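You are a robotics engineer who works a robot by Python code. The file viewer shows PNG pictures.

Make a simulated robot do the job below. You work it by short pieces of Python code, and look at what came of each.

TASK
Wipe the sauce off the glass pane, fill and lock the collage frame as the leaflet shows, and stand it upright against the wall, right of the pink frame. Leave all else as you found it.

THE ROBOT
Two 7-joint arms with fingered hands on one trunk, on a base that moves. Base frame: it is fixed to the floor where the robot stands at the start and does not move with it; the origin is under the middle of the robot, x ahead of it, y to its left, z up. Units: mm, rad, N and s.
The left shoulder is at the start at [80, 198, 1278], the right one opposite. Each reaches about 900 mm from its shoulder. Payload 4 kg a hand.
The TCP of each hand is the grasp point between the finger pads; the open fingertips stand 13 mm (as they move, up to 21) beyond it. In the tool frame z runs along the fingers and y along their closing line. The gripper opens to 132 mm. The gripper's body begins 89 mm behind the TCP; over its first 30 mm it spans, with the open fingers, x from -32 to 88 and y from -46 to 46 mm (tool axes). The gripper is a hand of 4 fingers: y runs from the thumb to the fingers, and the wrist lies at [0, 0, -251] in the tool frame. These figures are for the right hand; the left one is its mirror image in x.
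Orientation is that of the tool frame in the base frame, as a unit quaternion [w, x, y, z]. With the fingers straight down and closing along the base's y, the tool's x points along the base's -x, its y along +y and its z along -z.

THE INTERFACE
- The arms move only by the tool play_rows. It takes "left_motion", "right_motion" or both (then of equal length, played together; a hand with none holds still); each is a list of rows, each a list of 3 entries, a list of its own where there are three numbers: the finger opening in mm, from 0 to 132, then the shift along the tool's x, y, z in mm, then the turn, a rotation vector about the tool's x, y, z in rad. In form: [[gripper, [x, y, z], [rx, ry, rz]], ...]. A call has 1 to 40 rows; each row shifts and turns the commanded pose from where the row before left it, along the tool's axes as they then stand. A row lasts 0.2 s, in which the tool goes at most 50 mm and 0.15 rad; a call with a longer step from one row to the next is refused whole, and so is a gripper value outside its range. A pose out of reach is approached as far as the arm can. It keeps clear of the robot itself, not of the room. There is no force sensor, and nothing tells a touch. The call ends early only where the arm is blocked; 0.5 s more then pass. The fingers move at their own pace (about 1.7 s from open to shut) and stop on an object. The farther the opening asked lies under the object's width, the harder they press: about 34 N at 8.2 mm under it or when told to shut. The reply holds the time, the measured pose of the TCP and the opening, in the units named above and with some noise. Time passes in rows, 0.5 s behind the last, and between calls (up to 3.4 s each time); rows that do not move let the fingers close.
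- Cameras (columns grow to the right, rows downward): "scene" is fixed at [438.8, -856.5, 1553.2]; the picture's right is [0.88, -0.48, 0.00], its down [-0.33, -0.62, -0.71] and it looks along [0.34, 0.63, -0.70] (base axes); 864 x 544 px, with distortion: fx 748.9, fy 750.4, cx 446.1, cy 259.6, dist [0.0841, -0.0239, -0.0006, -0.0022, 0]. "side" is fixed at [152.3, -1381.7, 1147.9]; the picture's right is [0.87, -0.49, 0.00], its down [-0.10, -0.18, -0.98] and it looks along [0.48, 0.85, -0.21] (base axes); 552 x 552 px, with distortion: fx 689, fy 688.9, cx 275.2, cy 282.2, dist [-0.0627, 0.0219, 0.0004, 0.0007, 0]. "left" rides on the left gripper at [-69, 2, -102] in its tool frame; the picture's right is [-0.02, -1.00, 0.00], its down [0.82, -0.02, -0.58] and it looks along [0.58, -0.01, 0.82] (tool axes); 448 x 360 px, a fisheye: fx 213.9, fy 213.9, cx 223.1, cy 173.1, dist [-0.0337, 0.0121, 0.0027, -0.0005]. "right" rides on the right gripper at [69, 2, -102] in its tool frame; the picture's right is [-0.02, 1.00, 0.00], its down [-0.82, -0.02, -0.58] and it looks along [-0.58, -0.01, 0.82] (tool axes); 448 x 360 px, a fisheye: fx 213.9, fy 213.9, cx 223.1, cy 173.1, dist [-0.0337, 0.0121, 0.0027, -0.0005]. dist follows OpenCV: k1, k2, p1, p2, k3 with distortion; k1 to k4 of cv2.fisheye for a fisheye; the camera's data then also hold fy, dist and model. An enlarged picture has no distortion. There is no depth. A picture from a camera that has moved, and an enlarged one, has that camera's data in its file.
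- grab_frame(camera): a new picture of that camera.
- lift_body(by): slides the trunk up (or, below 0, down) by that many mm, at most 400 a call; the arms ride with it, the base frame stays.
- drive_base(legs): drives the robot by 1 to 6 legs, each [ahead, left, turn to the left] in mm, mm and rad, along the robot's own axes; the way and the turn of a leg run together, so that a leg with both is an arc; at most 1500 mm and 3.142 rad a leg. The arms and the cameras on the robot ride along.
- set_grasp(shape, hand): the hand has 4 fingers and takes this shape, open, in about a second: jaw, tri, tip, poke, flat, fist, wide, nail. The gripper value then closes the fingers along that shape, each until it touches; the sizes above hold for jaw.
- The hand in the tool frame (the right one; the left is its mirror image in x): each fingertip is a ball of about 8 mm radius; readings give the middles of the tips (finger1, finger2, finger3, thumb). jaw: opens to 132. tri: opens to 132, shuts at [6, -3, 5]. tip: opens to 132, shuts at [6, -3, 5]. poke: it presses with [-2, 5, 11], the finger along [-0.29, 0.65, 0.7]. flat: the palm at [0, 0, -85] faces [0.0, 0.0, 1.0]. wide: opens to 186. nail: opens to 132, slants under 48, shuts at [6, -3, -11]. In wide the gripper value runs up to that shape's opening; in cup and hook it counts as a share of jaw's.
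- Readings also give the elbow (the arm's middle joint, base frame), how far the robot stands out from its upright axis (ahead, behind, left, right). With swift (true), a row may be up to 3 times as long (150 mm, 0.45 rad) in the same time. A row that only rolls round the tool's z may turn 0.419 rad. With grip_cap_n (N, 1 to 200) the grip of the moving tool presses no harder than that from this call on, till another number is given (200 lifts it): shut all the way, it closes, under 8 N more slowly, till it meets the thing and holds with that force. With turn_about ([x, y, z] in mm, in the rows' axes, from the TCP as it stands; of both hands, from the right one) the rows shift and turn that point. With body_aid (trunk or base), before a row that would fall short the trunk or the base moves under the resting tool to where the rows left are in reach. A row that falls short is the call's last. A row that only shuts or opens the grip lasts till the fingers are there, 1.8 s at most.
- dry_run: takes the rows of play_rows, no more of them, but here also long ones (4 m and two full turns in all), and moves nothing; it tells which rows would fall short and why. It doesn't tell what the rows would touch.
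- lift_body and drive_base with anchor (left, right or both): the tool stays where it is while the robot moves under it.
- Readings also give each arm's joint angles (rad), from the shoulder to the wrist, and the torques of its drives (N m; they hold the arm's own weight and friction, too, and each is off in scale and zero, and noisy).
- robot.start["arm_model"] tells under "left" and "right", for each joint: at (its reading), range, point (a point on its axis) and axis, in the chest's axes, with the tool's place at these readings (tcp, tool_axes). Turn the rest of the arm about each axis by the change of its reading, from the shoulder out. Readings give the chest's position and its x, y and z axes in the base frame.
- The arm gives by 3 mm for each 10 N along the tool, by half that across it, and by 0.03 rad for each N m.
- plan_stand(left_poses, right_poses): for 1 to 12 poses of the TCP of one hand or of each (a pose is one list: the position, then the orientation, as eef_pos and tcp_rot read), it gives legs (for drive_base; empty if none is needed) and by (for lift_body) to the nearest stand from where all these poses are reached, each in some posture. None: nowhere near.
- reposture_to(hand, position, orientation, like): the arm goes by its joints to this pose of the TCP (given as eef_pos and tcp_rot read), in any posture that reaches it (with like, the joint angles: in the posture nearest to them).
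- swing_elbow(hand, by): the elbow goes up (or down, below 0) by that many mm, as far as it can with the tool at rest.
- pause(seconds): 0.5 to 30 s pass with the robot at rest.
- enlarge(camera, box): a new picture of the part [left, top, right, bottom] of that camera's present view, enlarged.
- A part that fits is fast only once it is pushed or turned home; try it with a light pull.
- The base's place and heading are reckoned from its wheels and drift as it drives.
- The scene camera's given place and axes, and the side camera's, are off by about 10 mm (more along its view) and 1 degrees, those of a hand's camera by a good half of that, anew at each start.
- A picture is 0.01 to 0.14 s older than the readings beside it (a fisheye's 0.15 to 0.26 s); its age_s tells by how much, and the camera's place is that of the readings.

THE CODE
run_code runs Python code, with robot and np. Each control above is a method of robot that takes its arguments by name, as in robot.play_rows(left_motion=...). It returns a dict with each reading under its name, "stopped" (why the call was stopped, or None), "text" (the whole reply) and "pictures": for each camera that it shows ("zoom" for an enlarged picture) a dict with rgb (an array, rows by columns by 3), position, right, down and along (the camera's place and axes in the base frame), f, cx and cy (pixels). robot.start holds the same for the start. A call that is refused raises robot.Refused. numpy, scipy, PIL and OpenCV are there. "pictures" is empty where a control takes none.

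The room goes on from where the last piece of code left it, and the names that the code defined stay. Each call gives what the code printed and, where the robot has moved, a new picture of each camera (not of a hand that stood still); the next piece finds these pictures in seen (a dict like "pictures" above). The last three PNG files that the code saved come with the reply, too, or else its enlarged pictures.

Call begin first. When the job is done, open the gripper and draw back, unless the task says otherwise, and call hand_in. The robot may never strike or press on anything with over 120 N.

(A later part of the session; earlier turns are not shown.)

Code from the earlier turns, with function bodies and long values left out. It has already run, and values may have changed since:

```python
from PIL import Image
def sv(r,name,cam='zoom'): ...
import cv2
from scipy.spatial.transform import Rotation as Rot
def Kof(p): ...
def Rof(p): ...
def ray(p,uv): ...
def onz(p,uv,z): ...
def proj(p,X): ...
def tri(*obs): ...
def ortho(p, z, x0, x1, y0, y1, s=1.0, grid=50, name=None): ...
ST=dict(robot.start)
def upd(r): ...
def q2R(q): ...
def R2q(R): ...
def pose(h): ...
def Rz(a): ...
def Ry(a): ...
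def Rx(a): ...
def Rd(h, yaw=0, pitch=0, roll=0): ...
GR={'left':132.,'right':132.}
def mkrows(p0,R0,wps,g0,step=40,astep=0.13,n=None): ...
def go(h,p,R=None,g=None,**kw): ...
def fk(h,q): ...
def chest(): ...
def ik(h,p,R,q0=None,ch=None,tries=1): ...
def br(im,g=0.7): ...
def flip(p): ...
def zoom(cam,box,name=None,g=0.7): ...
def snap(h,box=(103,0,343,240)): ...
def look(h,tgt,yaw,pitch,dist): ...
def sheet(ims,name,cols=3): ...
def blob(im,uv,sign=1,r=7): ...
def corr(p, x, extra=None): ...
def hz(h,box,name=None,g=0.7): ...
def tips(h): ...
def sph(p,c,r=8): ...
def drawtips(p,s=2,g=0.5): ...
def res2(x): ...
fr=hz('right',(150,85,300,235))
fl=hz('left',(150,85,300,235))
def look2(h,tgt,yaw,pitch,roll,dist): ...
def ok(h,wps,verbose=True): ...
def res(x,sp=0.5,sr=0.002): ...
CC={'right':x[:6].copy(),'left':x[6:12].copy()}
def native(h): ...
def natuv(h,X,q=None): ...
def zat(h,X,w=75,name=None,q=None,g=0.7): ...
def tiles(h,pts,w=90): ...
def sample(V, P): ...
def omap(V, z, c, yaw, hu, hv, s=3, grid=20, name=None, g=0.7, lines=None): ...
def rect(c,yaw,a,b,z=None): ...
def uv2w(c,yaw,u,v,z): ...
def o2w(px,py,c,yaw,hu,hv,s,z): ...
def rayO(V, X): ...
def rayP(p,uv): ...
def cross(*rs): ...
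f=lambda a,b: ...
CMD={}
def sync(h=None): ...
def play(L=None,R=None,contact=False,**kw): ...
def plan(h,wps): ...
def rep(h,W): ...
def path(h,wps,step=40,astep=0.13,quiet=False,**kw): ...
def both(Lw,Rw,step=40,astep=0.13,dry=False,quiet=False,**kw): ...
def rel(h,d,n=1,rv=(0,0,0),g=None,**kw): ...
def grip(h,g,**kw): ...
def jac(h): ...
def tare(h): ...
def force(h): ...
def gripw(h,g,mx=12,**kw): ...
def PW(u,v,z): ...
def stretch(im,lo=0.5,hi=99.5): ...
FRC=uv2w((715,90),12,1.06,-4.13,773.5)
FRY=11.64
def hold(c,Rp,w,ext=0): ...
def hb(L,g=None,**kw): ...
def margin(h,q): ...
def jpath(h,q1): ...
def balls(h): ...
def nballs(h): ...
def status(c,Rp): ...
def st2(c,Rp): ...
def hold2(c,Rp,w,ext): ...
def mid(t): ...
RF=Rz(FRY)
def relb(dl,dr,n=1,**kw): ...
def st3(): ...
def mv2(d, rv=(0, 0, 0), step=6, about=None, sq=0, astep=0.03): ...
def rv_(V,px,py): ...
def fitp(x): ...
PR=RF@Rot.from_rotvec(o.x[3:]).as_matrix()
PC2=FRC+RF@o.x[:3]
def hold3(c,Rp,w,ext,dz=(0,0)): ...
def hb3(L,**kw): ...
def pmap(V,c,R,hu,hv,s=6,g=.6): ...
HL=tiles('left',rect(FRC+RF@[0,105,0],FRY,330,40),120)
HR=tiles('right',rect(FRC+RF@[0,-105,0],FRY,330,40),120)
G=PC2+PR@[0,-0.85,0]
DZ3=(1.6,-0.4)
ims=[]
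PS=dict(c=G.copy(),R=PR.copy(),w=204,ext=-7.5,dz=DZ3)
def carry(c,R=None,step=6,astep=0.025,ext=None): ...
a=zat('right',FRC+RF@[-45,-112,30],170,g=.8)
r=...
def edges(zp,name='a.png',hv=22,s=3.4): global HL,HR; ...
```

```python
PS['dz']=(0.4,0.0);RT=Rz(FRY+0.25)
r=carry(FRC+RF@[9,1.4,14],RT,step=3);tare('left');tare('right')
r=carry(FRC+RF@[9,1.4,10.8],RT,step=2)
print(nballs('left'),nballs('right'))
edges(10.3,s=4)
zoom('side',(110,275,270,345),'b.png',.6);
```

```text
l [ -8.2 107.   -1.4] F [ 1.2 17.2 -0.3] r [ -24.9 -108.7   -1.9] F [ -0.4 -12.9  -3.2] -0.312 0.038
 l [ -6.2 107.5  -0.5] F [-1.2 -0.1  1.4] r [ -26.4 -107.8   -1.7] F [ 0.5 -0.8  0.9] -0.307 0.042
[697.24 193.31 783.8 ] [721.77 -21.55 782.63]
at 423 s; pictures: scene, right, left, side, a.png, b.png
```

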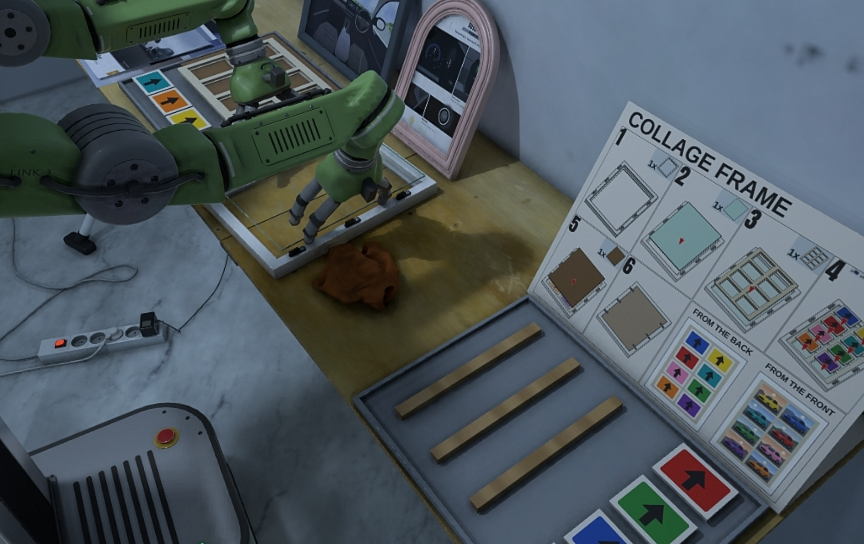

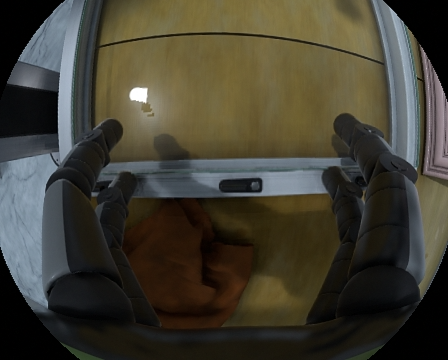

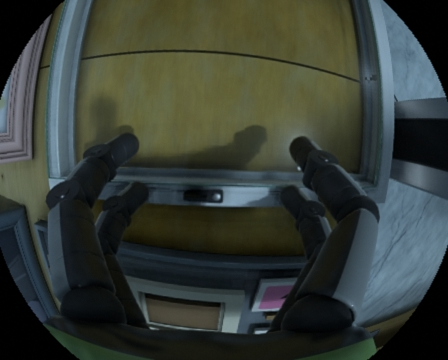

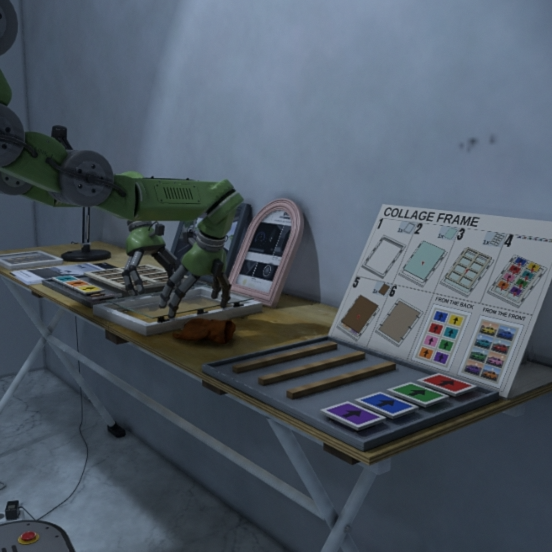

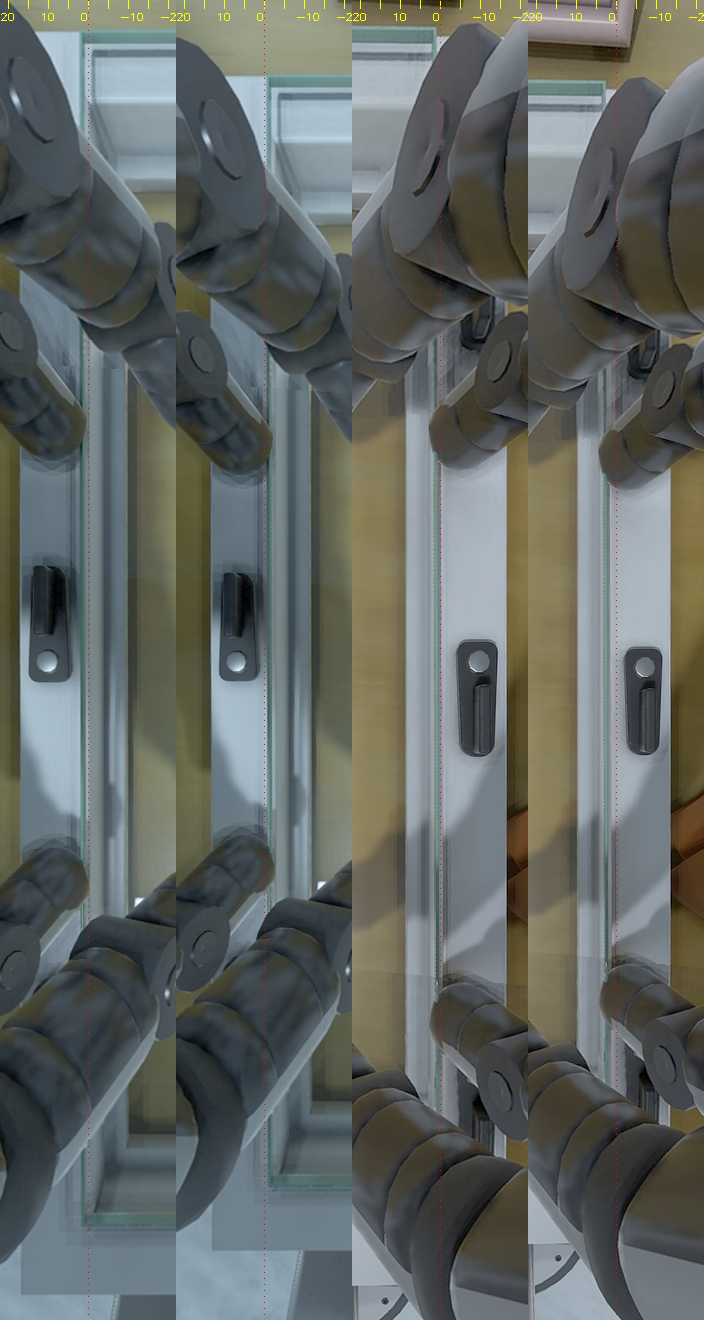

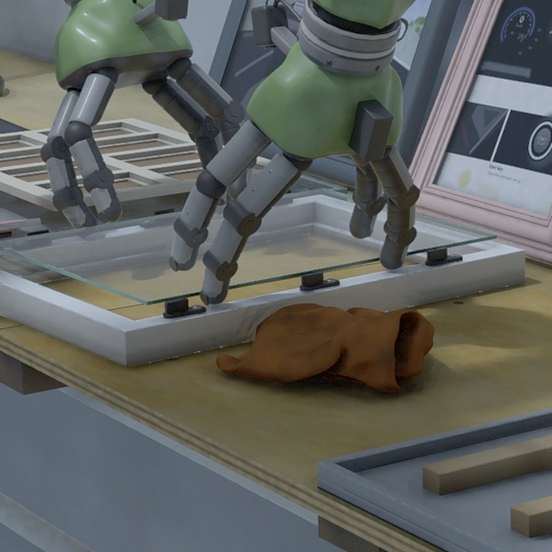

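```python
c=FRC+RF@[8.5,1.1,9.8]
L=[hold3(c,RT,204,e,PS['dz']) for e in np.r_[-7.5,-7.5,np.arange(-6.5,3.1,0.6)]]
r=hb3(L,contact=True,quiet=True);print(st2(c,RT))
hb3([hold3(c+[0,0,35],RT,204,3)],step=8,contact=True,quiet=True);upd(robot.pause(seconds=.5))
edges(-7,s=3.4)
zoom('side',(90,275,270,345),'b.png',.6);
```

```text
l [ -6.8 113.    0.5] F [  0.6 -17.6   1.5] r [ -23.9 -111.9    0.8] F [ 1.1 13.2  2.1]
at 429 s; pictures: scene, right, left, side, a.png, b.png
```

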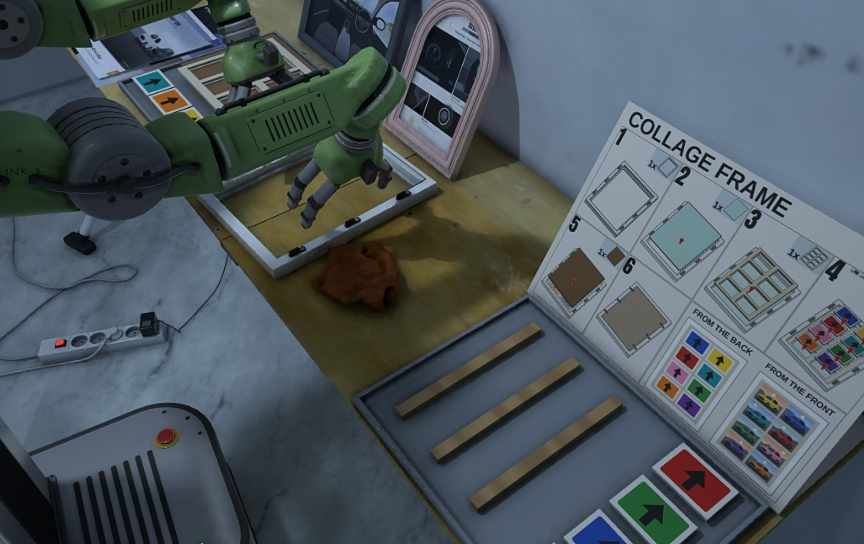

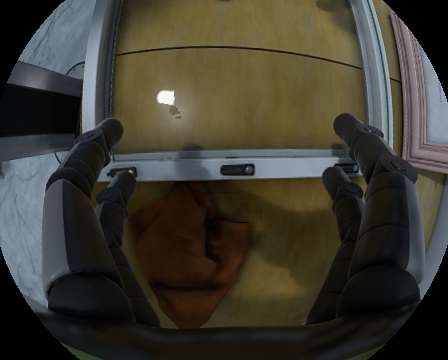

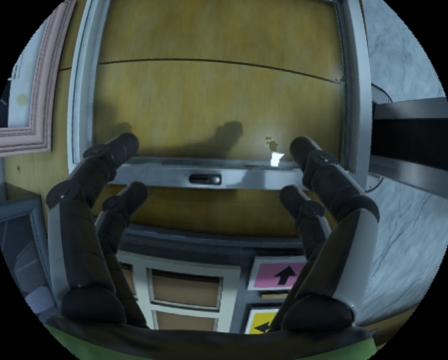

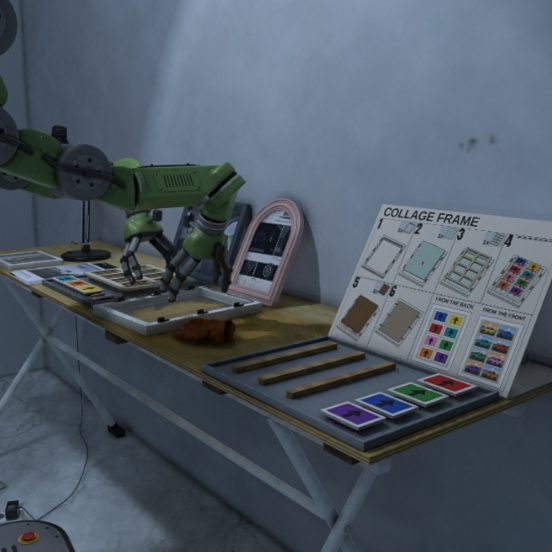

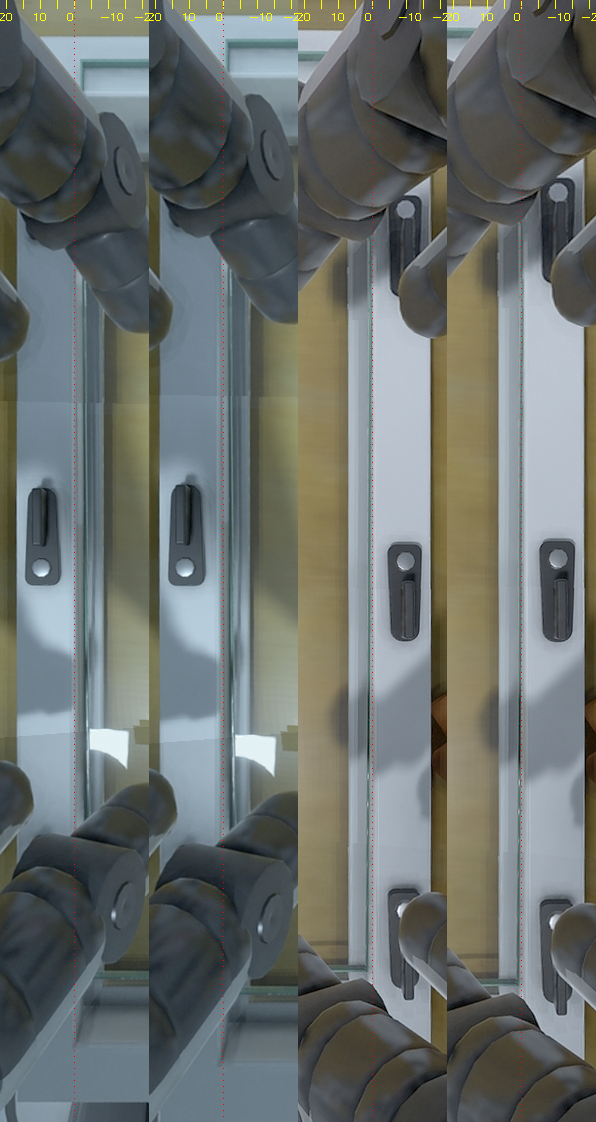

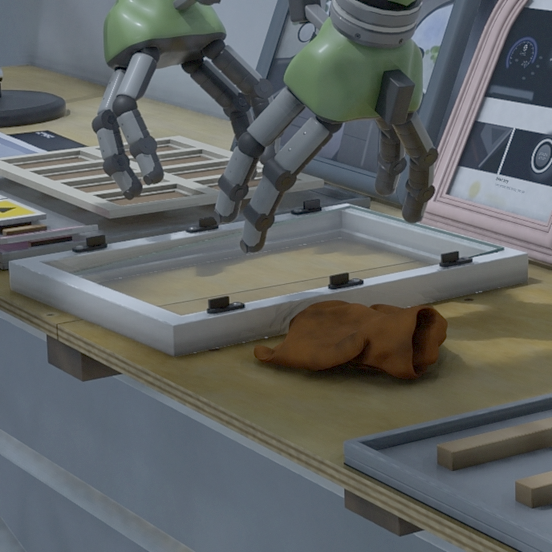

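```python
def FW(u,v,dz=0): return FRC+RF@[u,v,dz]
go('right',(680,-200,900),Rd('right',-30,0),88)
go('left',FW(20,40,90),Rd('left',FRY,0),60)
upd(robot.lift_body(by=-40));sync()
RL=Rd('left',FRY,-6)
def tcp4(h,R,ball,off): return np.array(ball)-R@np.array(off,float)
pb=lambda u,dz: tcp4('left',RL,FW(u,0,dz),(18,0,5))
if ok('left',[(pb(150,40),RL),(pb(156,9),)]): go('left',pb(150,40),RL,60,step=20)
upd(robot.pause(seconds=.5))
V=tiles('left',rect(FW(150,0),FRY,80,240),120)
omap(V,775,FW(150,0),FRY,50,130,4,10,'a.png');print(ST['left_joint angles'])
zoom('side',(150,170,320,340),'b.png',.6);
```

```text
right at [ 680.  -199.3  901. ] err [0.  0.7 1. ] rot [ 0.16 -0.28  0.34] open 85.6
left at [728.8 129.5 862.6] err [ 0.39  0.11 -0.9 ] rot [0.   0.   0.07] open 59.8
left at [847.5 111.9 820.4] err [ 0.71 -1.04  0.05] rot [ 0.03 -0.01 -0.15] open 59.8
[-0.145, 0.864, 0.297, 0.284, 0.628, -1.868, -0.635]
at 438 s; pictures: scene, right, left, side, a.png, b.png
```

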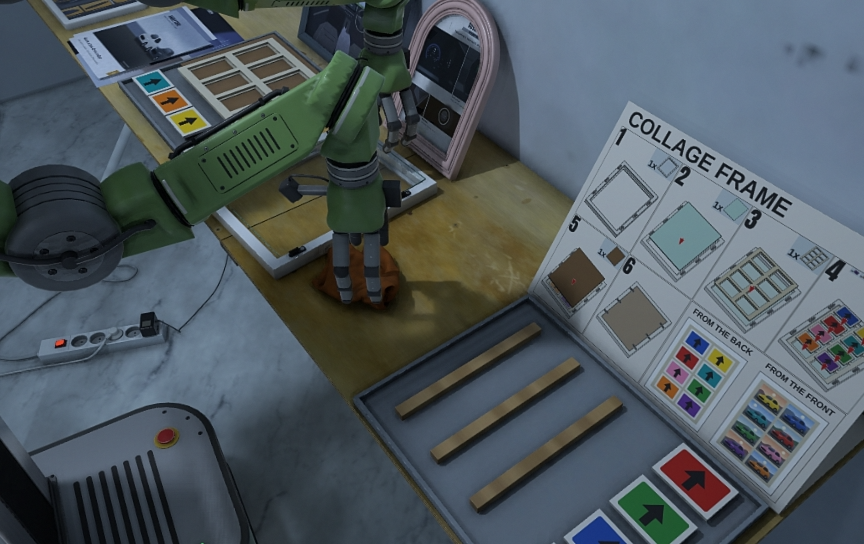

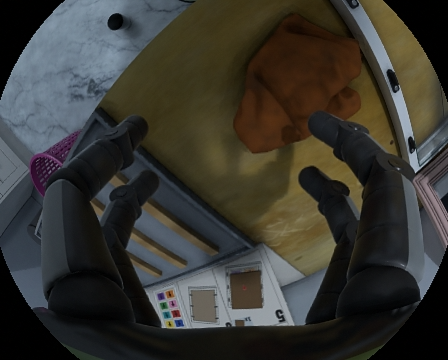

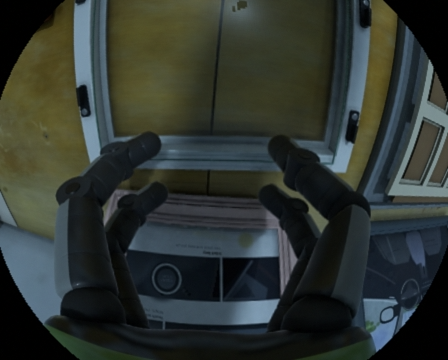

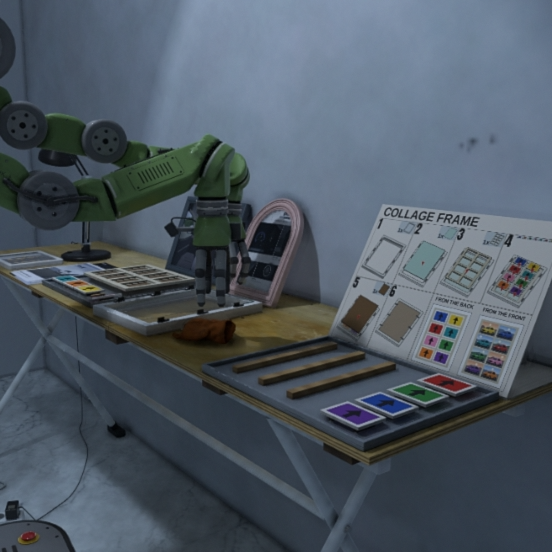

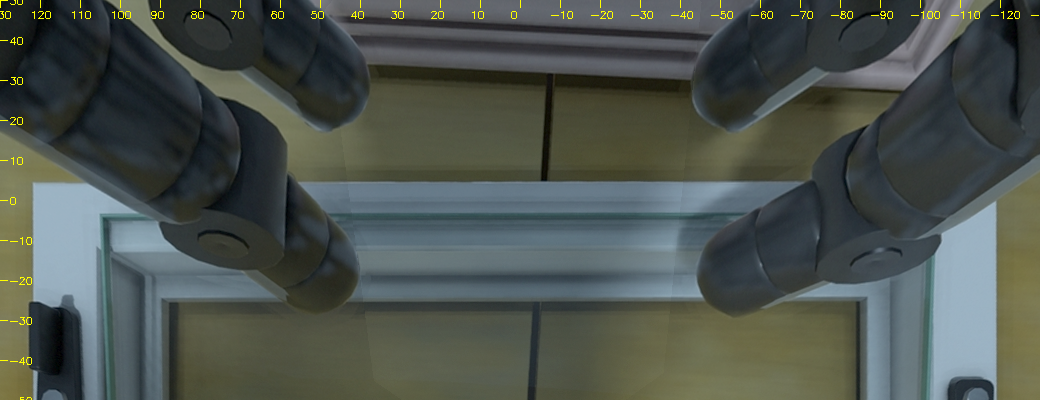

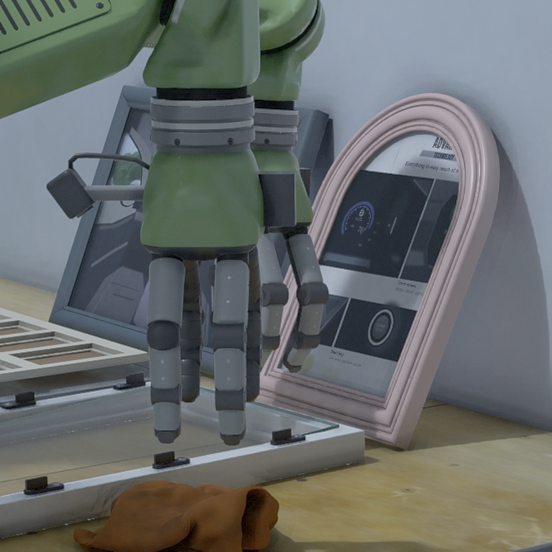

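```python
go('left',pb(157,16),RL,step=8);tare('left')
go('left',pb(157,8.6),step=3,contact=True);print(force('left')@RF,(tips('left')-FRC)@RF)
for u in(151,147,143,140):
    go('left',pb(u,8.6),step=1,contact=True,quiet=True);print(u,force('left')@RF,(nballs('left')-FRC)@RF)
go('left',pb(135,45),step=10,contact=True);upd(robot.pause(seconds=.5))
V=tiles('left',rect(FW(140,0),FRY,80,240),120)
omap(V,773.5,FW(140,0),FRY,50,130,4,10,'a.png')
zoom('side',(150,275,280,345),'b.png',.6);
```

```text
left at [854.5 114.4 796.9] err [0.85 0.05 0.55] rot [ 0.04 -0.12 -0.15] open 59.8
left at [853.1 114.3 790.2] err [-0.55 -0.05  1.25] rot [ 0.16 -0.3  -0.11] open 60.3
[-0.87 -0.17  2.19] [[120.29 -37.28  13.65]
 [156.92 -37.78  10.14]
 [155.82  36.93  10.3 ]
 [120.34  37.72  13.2 ]]
151 [0.78 0.16 2.46] [151.88  -0.69   9.39]
147 [1.78 0.04 2.51] [149.29  -0.82  10.88]
143 [1.17 0.75 3.69] [142.68  -0.59  10.13]
140 [ 0.78 -0.18  3.54] [139.91  -0.67   9.92]
left at [830.1 109.9 825.2] err [-2.   -0.01 -0.15] rot [ 0.03 -0.08 -0.1 ] open 60.5
at 447 s; pictures: scene, left, side, a.png, b.png
```

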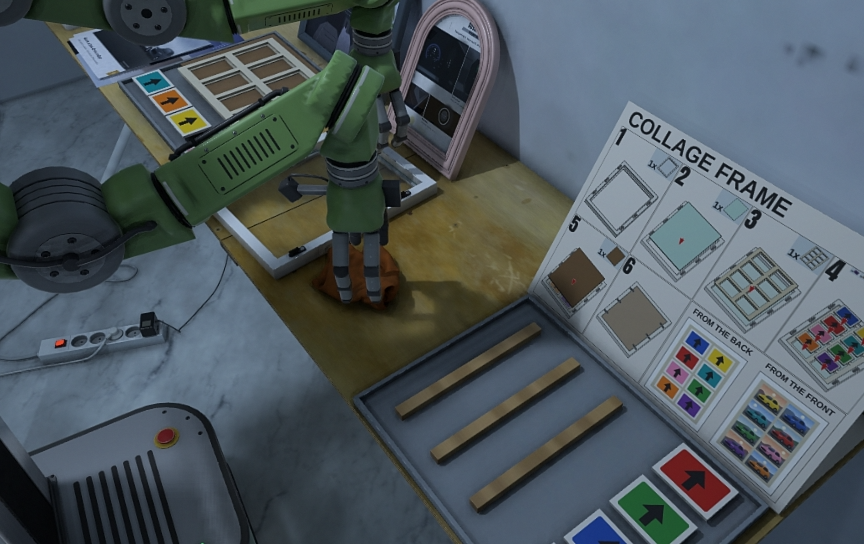

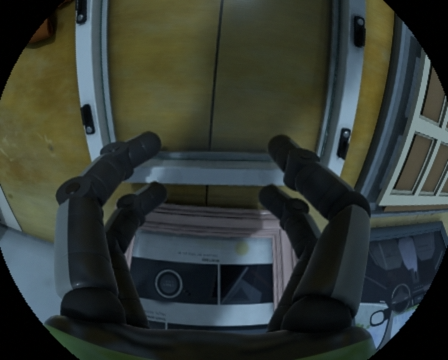

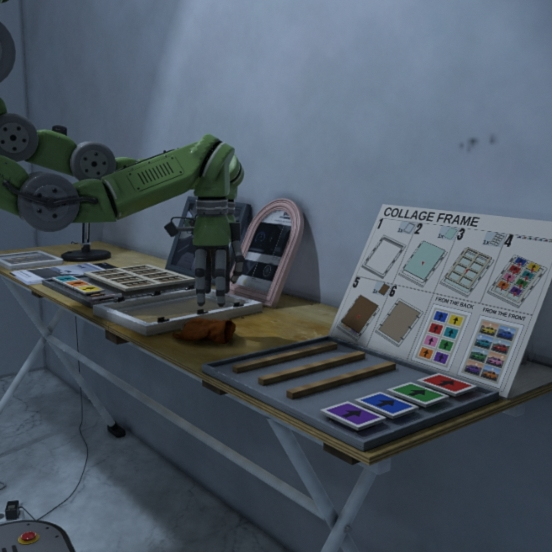

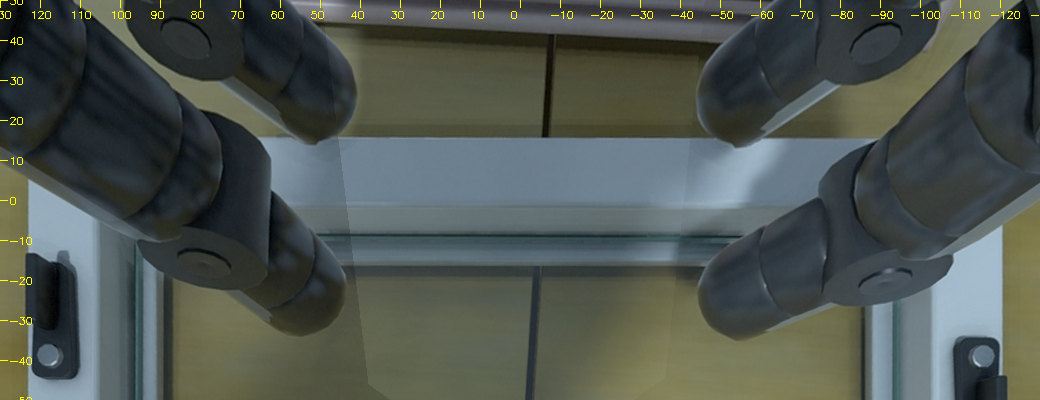

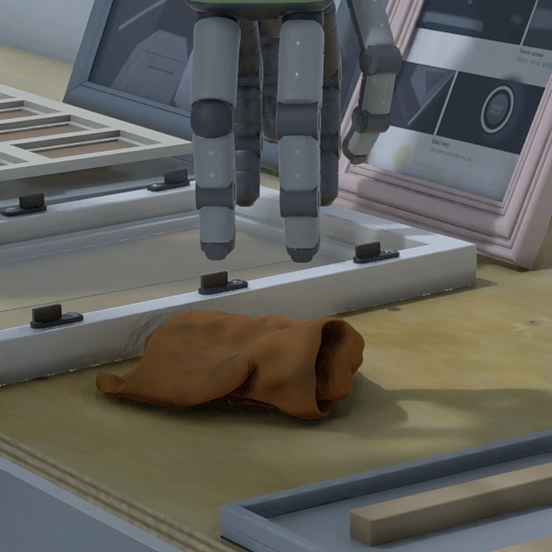

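```python
go('left',FW(20,0,125),Rd('left',FRY,-12),132)
upd(robot.set_grasp(shape='wide',hand='left'));GR['left']=186.
upd(robot.pause(seconds=.5))
F2=tiles('left',rect(FRC,FRY,330,260),110)
omap(F2,773.5,FRC,FRY,170,135,3,name='a.png',g=.8)
MC0=np.array([730,430,780.])
go('left',(750,430,890),Rd('left',9,-12));upd(robot.pause(seconds=.5))
M1=tiles('left',rect(MC0,9,260,330),100)
omap(M1,780,MC0,9,150,190,3.4,name='b.png',g=.8);print((M1['position']-MC0)@Rz(9),ST['left_joint angles'])
```

```text
left at [736.8  90.4 897.4] err [ 0.32  0.18 -1.1 ] rot [-0.18 -0.02 -0.2 ] open 131.5
left at [750.  428.1 888.9] err [ 0.  -1.9 -1.1] rot [ 0.02 -0.03 -0.01] open 185.8
[-33.19  -1.34 224.27] [0.424, 0.569, 0.616, 0.532, 0.901, -2.47, -0.894]
at 454 s; pictures: scene, left, side, a.png, b.png
```

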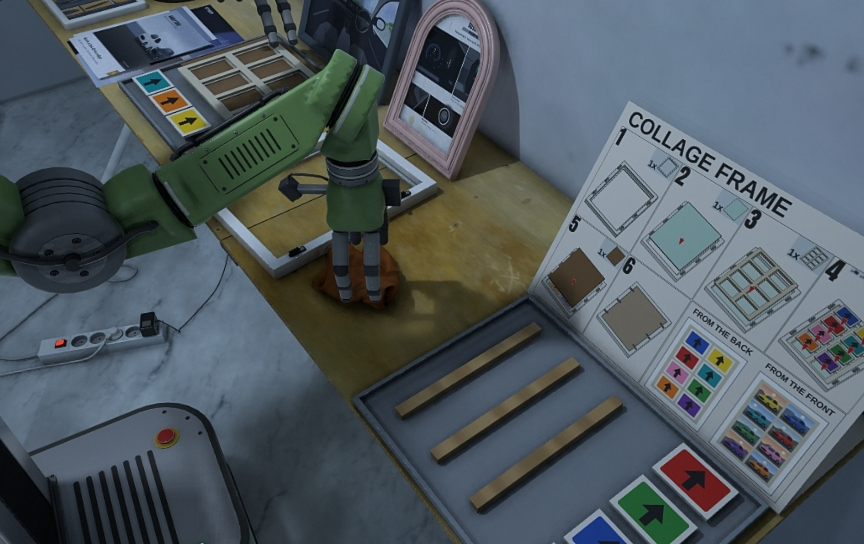

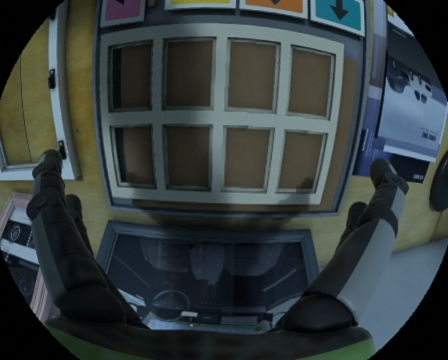

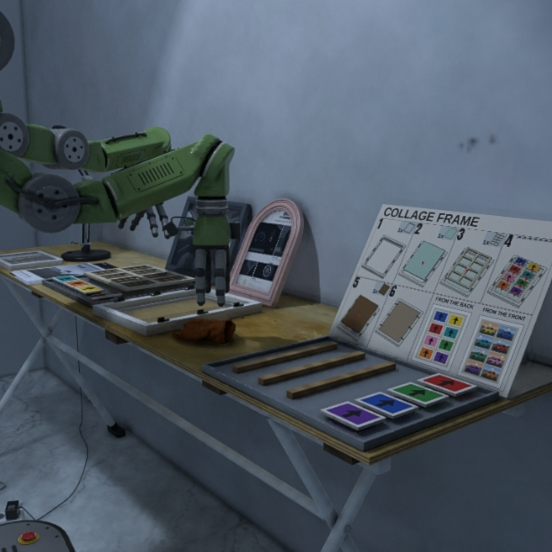

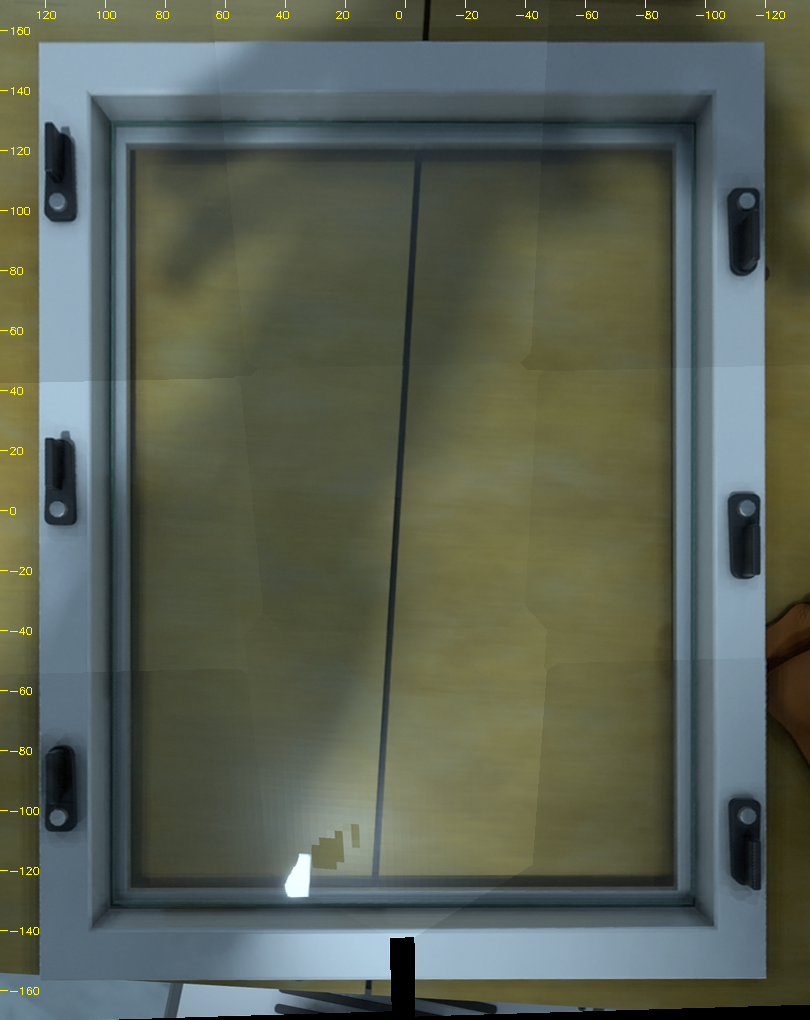

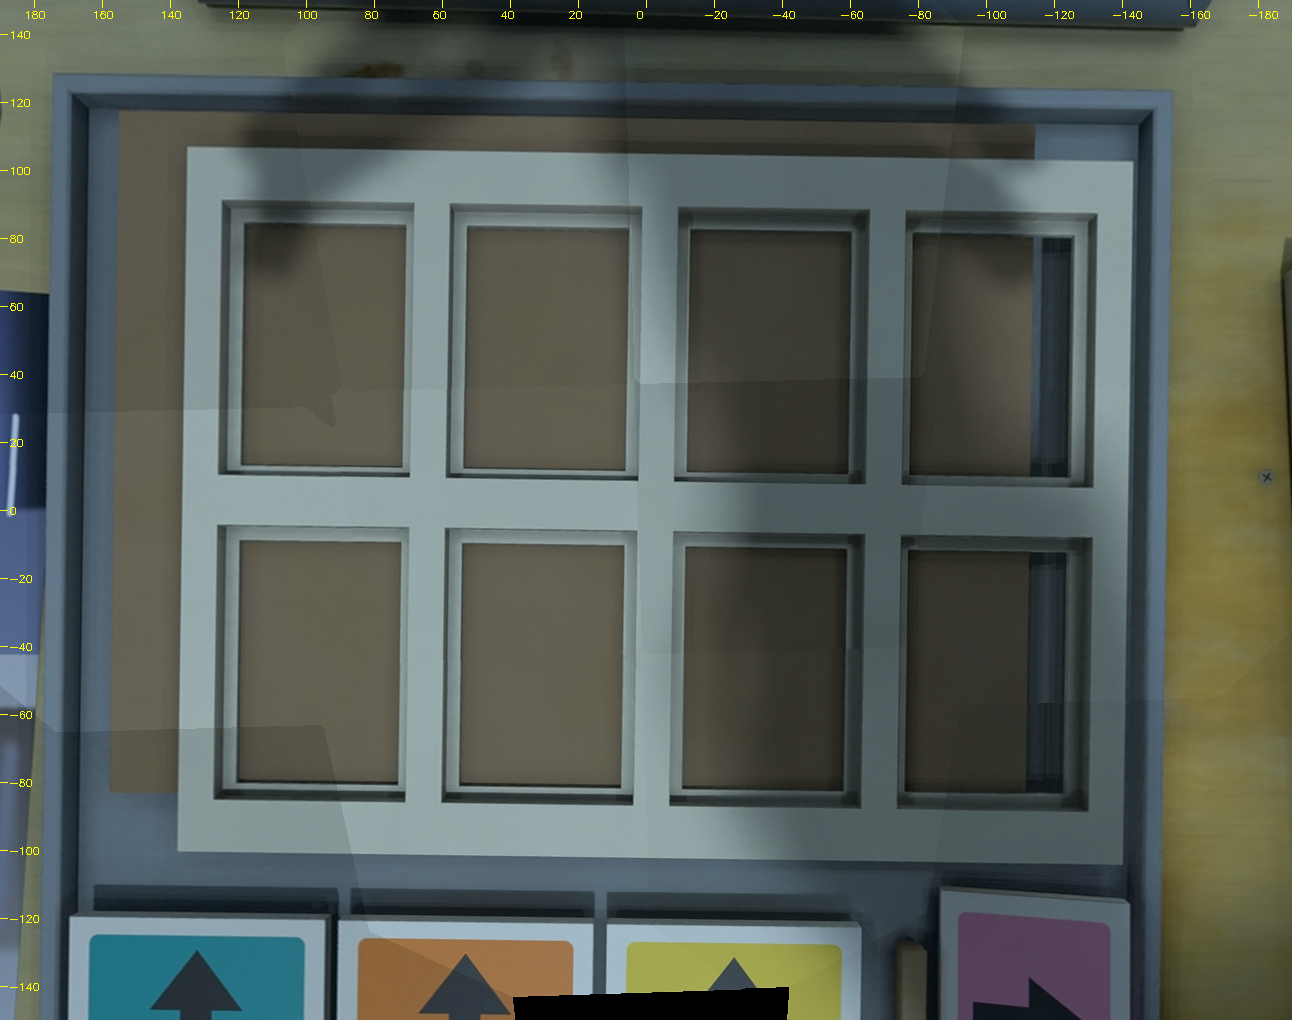

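```python
FRC=FW(-0.2,0.65);MY=8.17;MC=uv2w(MC0,9,0.7,-2.8,782.5);RM=Rz(MY)
upd(robot.set_grasp(shape='jaw',hand='left'));GR['left']=132.
RL=Rd('left',MY+90)
go('left',MC+[0,0,70],RL,44);gripw('left',44)
go('left',MC+[0,0,30],step=10);upd(robot.pause(seconds=.5))
M2=tiles('left',rect(MC,MY,120,120),120)
p=zat('left',MC,130);Image.fromarray(drawtips(p,1.5)).save('a.png')
omap(M2,782.5,MC,MY,80,80,5,10,'b.png');print((M2['position']-MC)@RM,(tips('left')-MC)@RM)
```

```text
left at [729.8 427.4 853.6] err [-1.33  0.06  1.1 ] rot [-0.25  0.06  0.02] open 44.7
left grip [44.7, 44.7] t 458.8
left at [731.2 427.2 811.4] err [ 0.07 -0.14 -1.1 ] rot [-0.08  0.13  0.01] open 44.7
[ -4.36 -74.08 131.61] [[ 29.52 -18.93  24.13]
 [ 30.41  18.17  23.77]
 [-29.89  17.65  23.58]
 [-29.58 -18.25  24.12]]
at 461 s; pictures: scene, left, side, a.png, b.png
```

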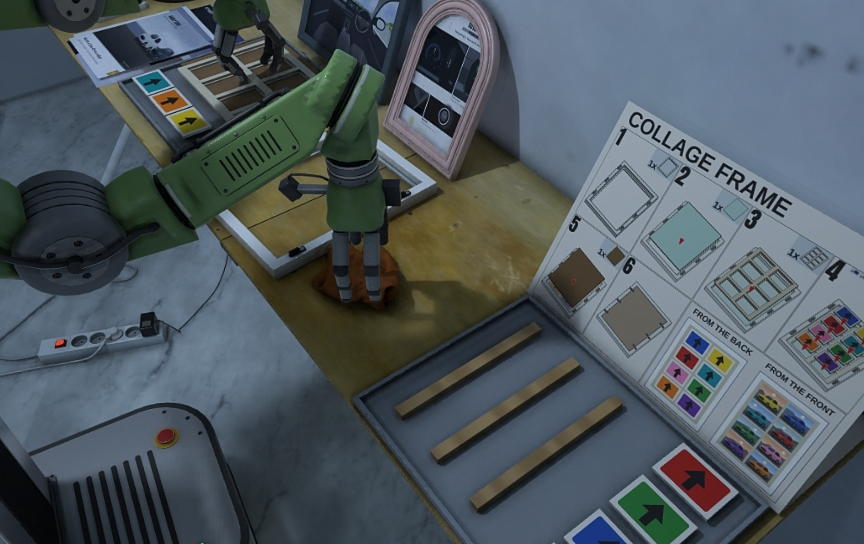

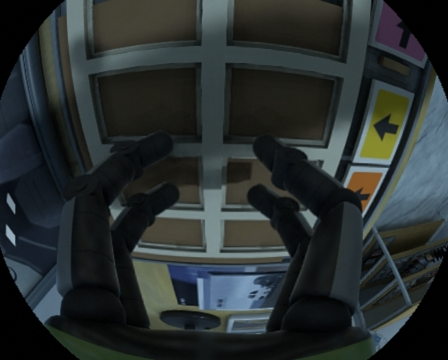

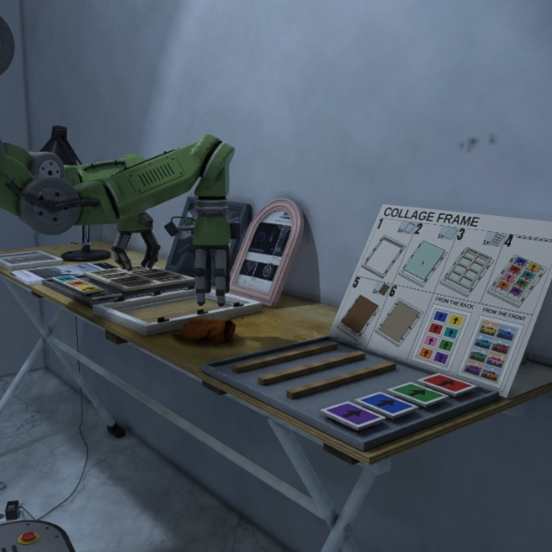

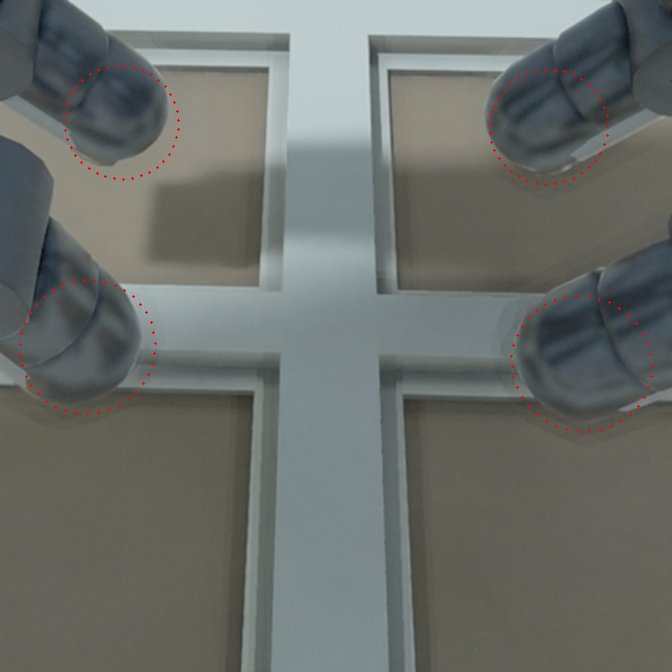

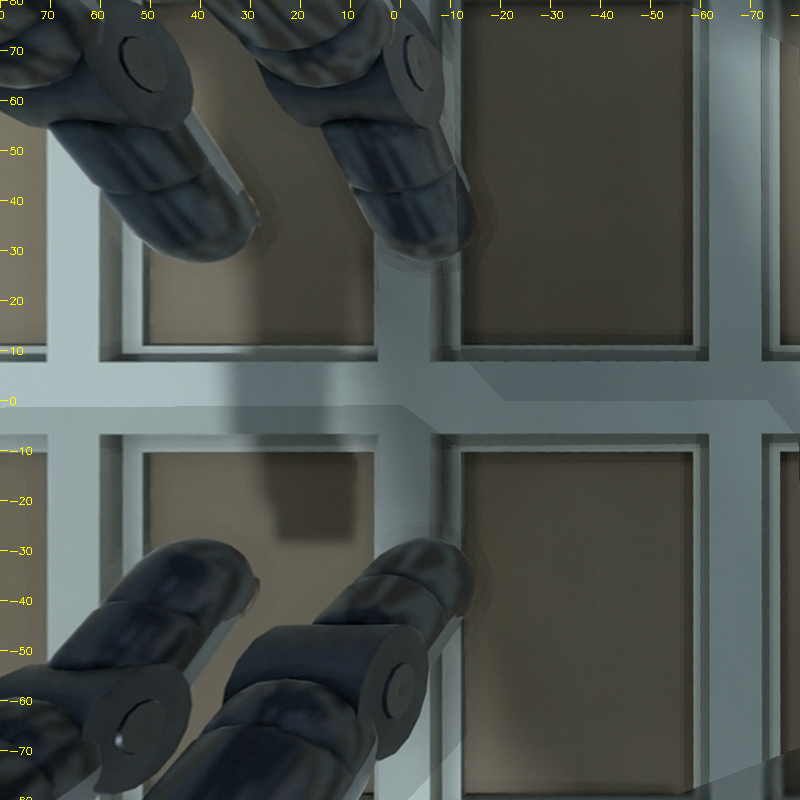

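```python
def intool(p):
    P,R=p['tcp'];return (p['position']-P)@R,np.array(p['along'])@R
for q in(p['raw'],fl['raw']):
    q=dict(q);q['tcp']=p['tcp'] if q['f']==p['f'] else fl['tcp'];print(intool(q),q['f'],q['cx'],q['cy'])
print(CC,p['tips'])
fl2=corr(fl['raw'],CC['left']);fl2['tcp']=fl['tcp'];fl2['tips']=fl['tips']
fr2=corr(fr['raw'],CC['right']);fr2['tcp']=fr['tcp'];fr2['tips']=fr['tips']
sheet([drawtips(fl2,1.3),drawtips(hz('left',(150,85,300,235)),1.3),drawtips(fr2,1.3)],'a.png')
```

```text
(array([ -68.48,    0.94, -102.32]), array([ 0.58, -0.01,  0.82])) 663.9 186.2 143.2
(array([ -68.91,    1.42, -100.51]), array([ 0.58, -0.01,  0.82])) 568.9 229.5 180.60000000000002
{'right': array([ 3.66, -9.25,  7.91, -0.02,  0.  ,  0.  ]), 'left': array([-5.46,  4.62, -3.12,  0.  , -0.  , -0.  ])} [[-18.6  29.7   5. ]
 [ 18.5  30.6   5.2]
 [ 18.  -29.7   5.5]
 [-17.9 -29.4   5.1]]
at 461 s; pictures: a.png
```

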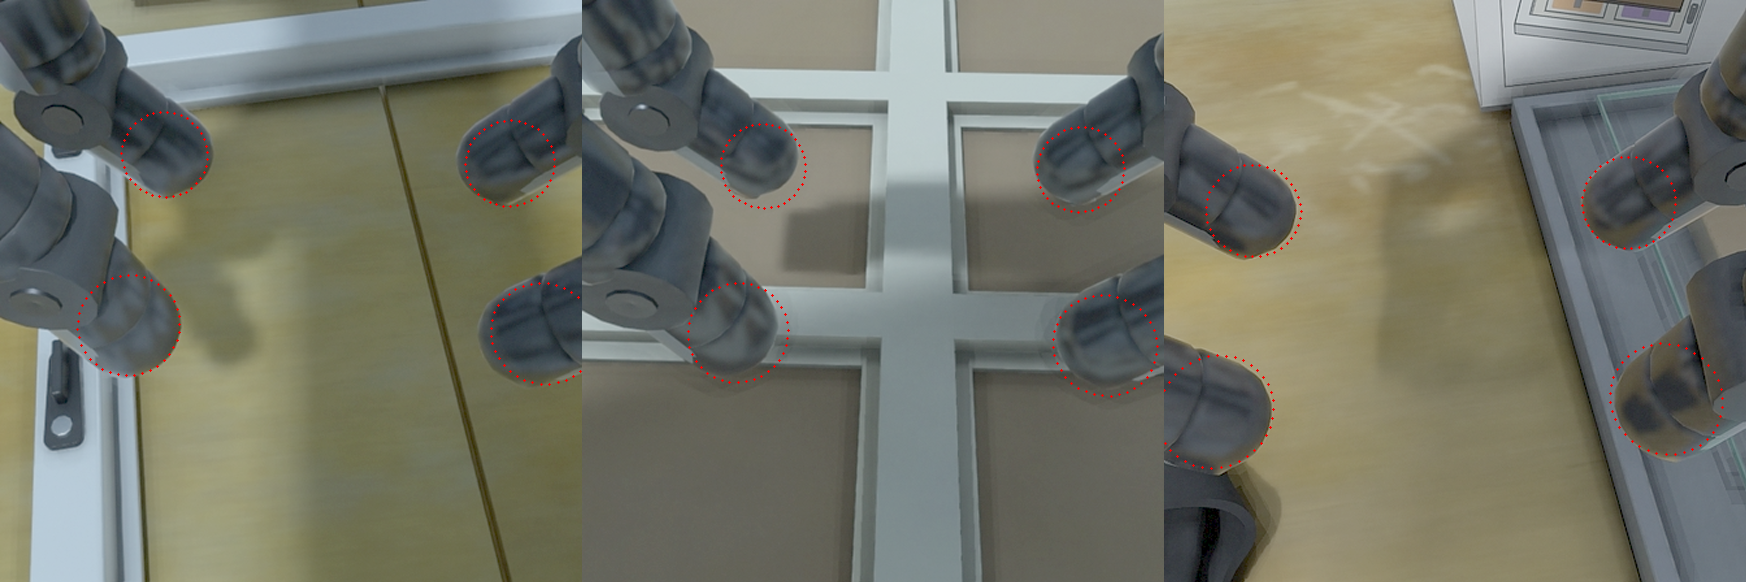

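```python
np.set_printoptions(precision=2,suppress=True,linewidth=170)
c0=CMD['left'][0].copy()
for i in range(8):
    r=rel('left',(0,0,1.5 if i<4 else -1.5),contact=True)
    pc=r['pictures']['left'] if 'left' in r['pictures'] else robot.grab_frame(camera='left')['pictures']['left']
    R=CMD['left'][1];print(pose('left')[0]-CMD['left'][0],pc['position']-R@[-69,2,-102]-CMD['left'][0],(np.array(pc['along'])@R)*100,(np.array(pc['right'])@R)*100)
```

```text
[-2.14 -0.43  0.73] [-2.5   1.4  -0.68] [57.63 -1.54 81.7 ] [ -2.35 -99.97  -0.22]
[-1.54  0.37 -0.87] [-1.6   0.8   0.72] [57.66 -1.56 81.68] [ -2.45 -99.97  -0.17]
[-0.64 -0.03 -0.07] [-0.8   1.4  -0.08] [57.5  -1.55 81.81] [ -2.55 -99.97  -0.11]
[-0.04  1.37 -1.27] [-0.5   1.   -0.08] [57.69 -1.39 81.67] [ -2.24 -99.97  -0.12]
[-0.94  0.57 -1.17] [-1.3   1.    0.12] [57.65 -1.41 81.7 ] [ -2.25 -99.98  -0.14]
[-0.74  0.37 -0.47] [-1.5   0.5  -1.08] [57.6  -1.33 81.73] [ -2.34 -99.97   0.01]
[-0.04  0.27  1.33] [-0.8   1.3  -0.78] [57.44 -1.49 81.85] [ -2.44 -99.96  -0.1 ]
[ 0.06 -0.43  0.63] [-0.    0.7   1.22] [57.7  -1.51 81.66] [ -2.44 -99.96  -0.12]
at 465 s; pictures: scene, side
```

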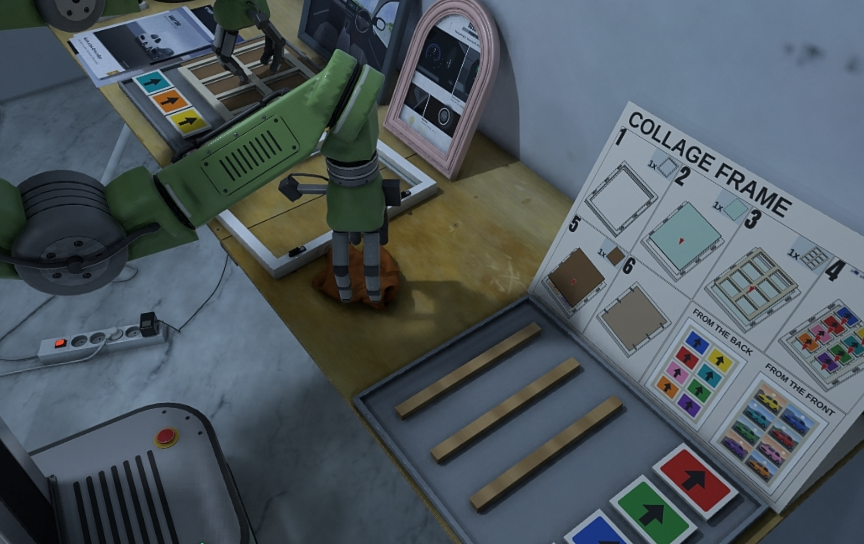

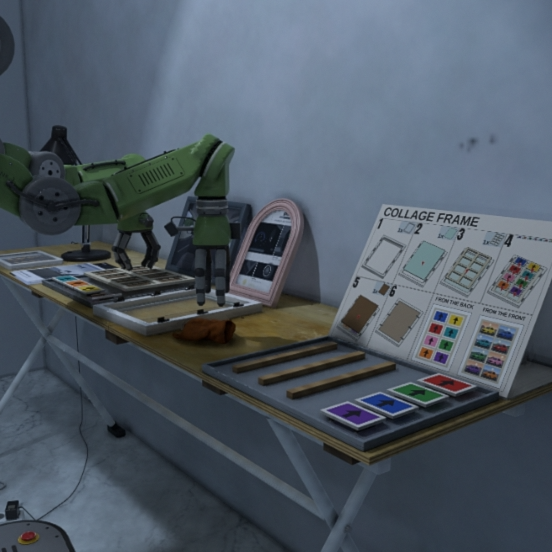

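```python
GM=MC+RM@[0.4,-0.8,0]
def down(h,p,z0,z1,Fmax=1.5,dz=1.,R=None):
    go(h,(p[0],p[1],z0),R,step=5,quiet=True);tare(h);log=[]
    for z in np.arange(z0-dz,z1-.01,-dz):
        go(h,(p[0],p[1],z),contact=True,quiet=True);F=force(h);log.append((float(z),round(float(F[2]),1)))
        if F[2]>Fmax: break
    zc=z+max(F[2],0)/3.2;print(h,'down',log,'contact at',round(zc,1));return zc
gripw('left',34)
zc=down('left',GM,795,784,2.5)
go('left',(GM[0],GM[1],zc+0.3),contact=True)
a=zat('left',GM,130)
gripw('left',0,grip_cap_n=14,contact=True);print(force('left'),ST['left_fingertips'])
b=zat('left',GM,130)
sheet([br(a['rgb']),br(b['rgb'])],'a.png')
```

```text
left grip [34.1, 34.5, 34.5] t 466.7
left down [(794.0, 0.1), (793.0, -0.5), (792.0, 0.1), (791.0, 0.5), (790.0, 0.2), (789.0, 0.0), (788.0, 2.2), (787.0, 4.4)] contact at 788.4
left at [731.6 427.4 789.5] err [-0.04  0.79  0.83] rot [0.07 0.03 0.01] open 34.5
left grip [11.0, 10.2, 10.2] t 474.9
[0.16 0.22 3.13] [[-17.7, 13.3, 5.7], [18.6, 13.1, 5.3], [18.6, -12.2, 4.3], [-18.3, -12.0, 5.1]]
at 475 s; pictures: scene, left, side, a.png
```

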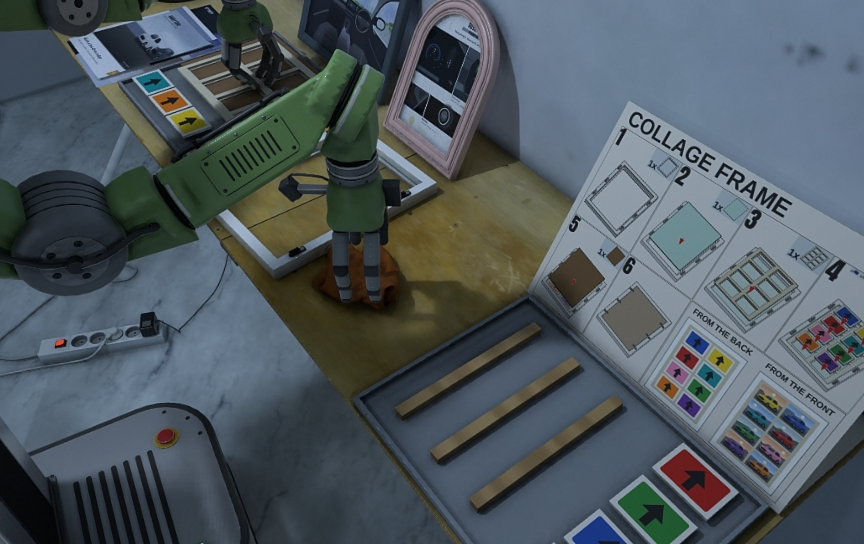

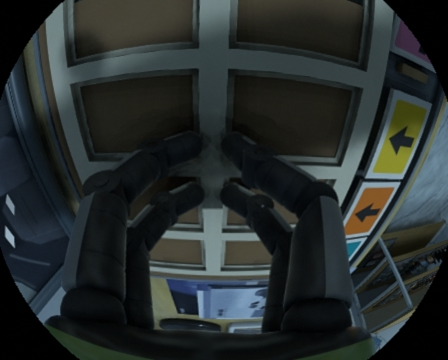

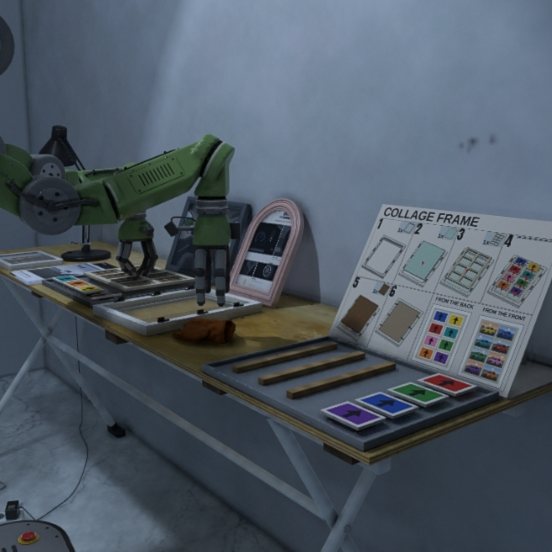

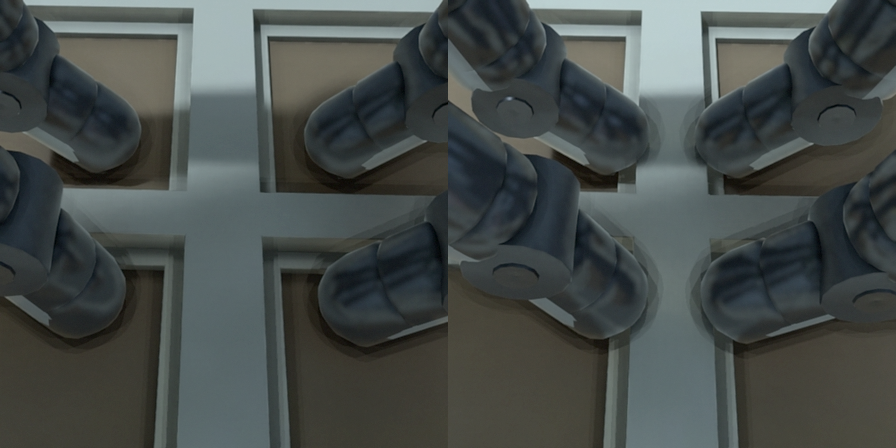

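```python
rel('left',(0,0,10),5,contact=True);print(force('left'),ST['left_opening'])
upd(robot.pause(seconds=2));print(force('left'),ST['left_opening'])
c=zat('left',CMD['left'][0]-[0,0,6],130)
sheet([br(b['rgb']),br(c['rgb'])],'a.png')
zoom('side',(70,245,210,305),'b.png',.6);
```

```text
[-0.36  0.   -0.78] 6.4
[ 0.04  0.25 -0.6 ] 6.7
at 479 s; pictures: scene, left, side, a.png, b.png
```

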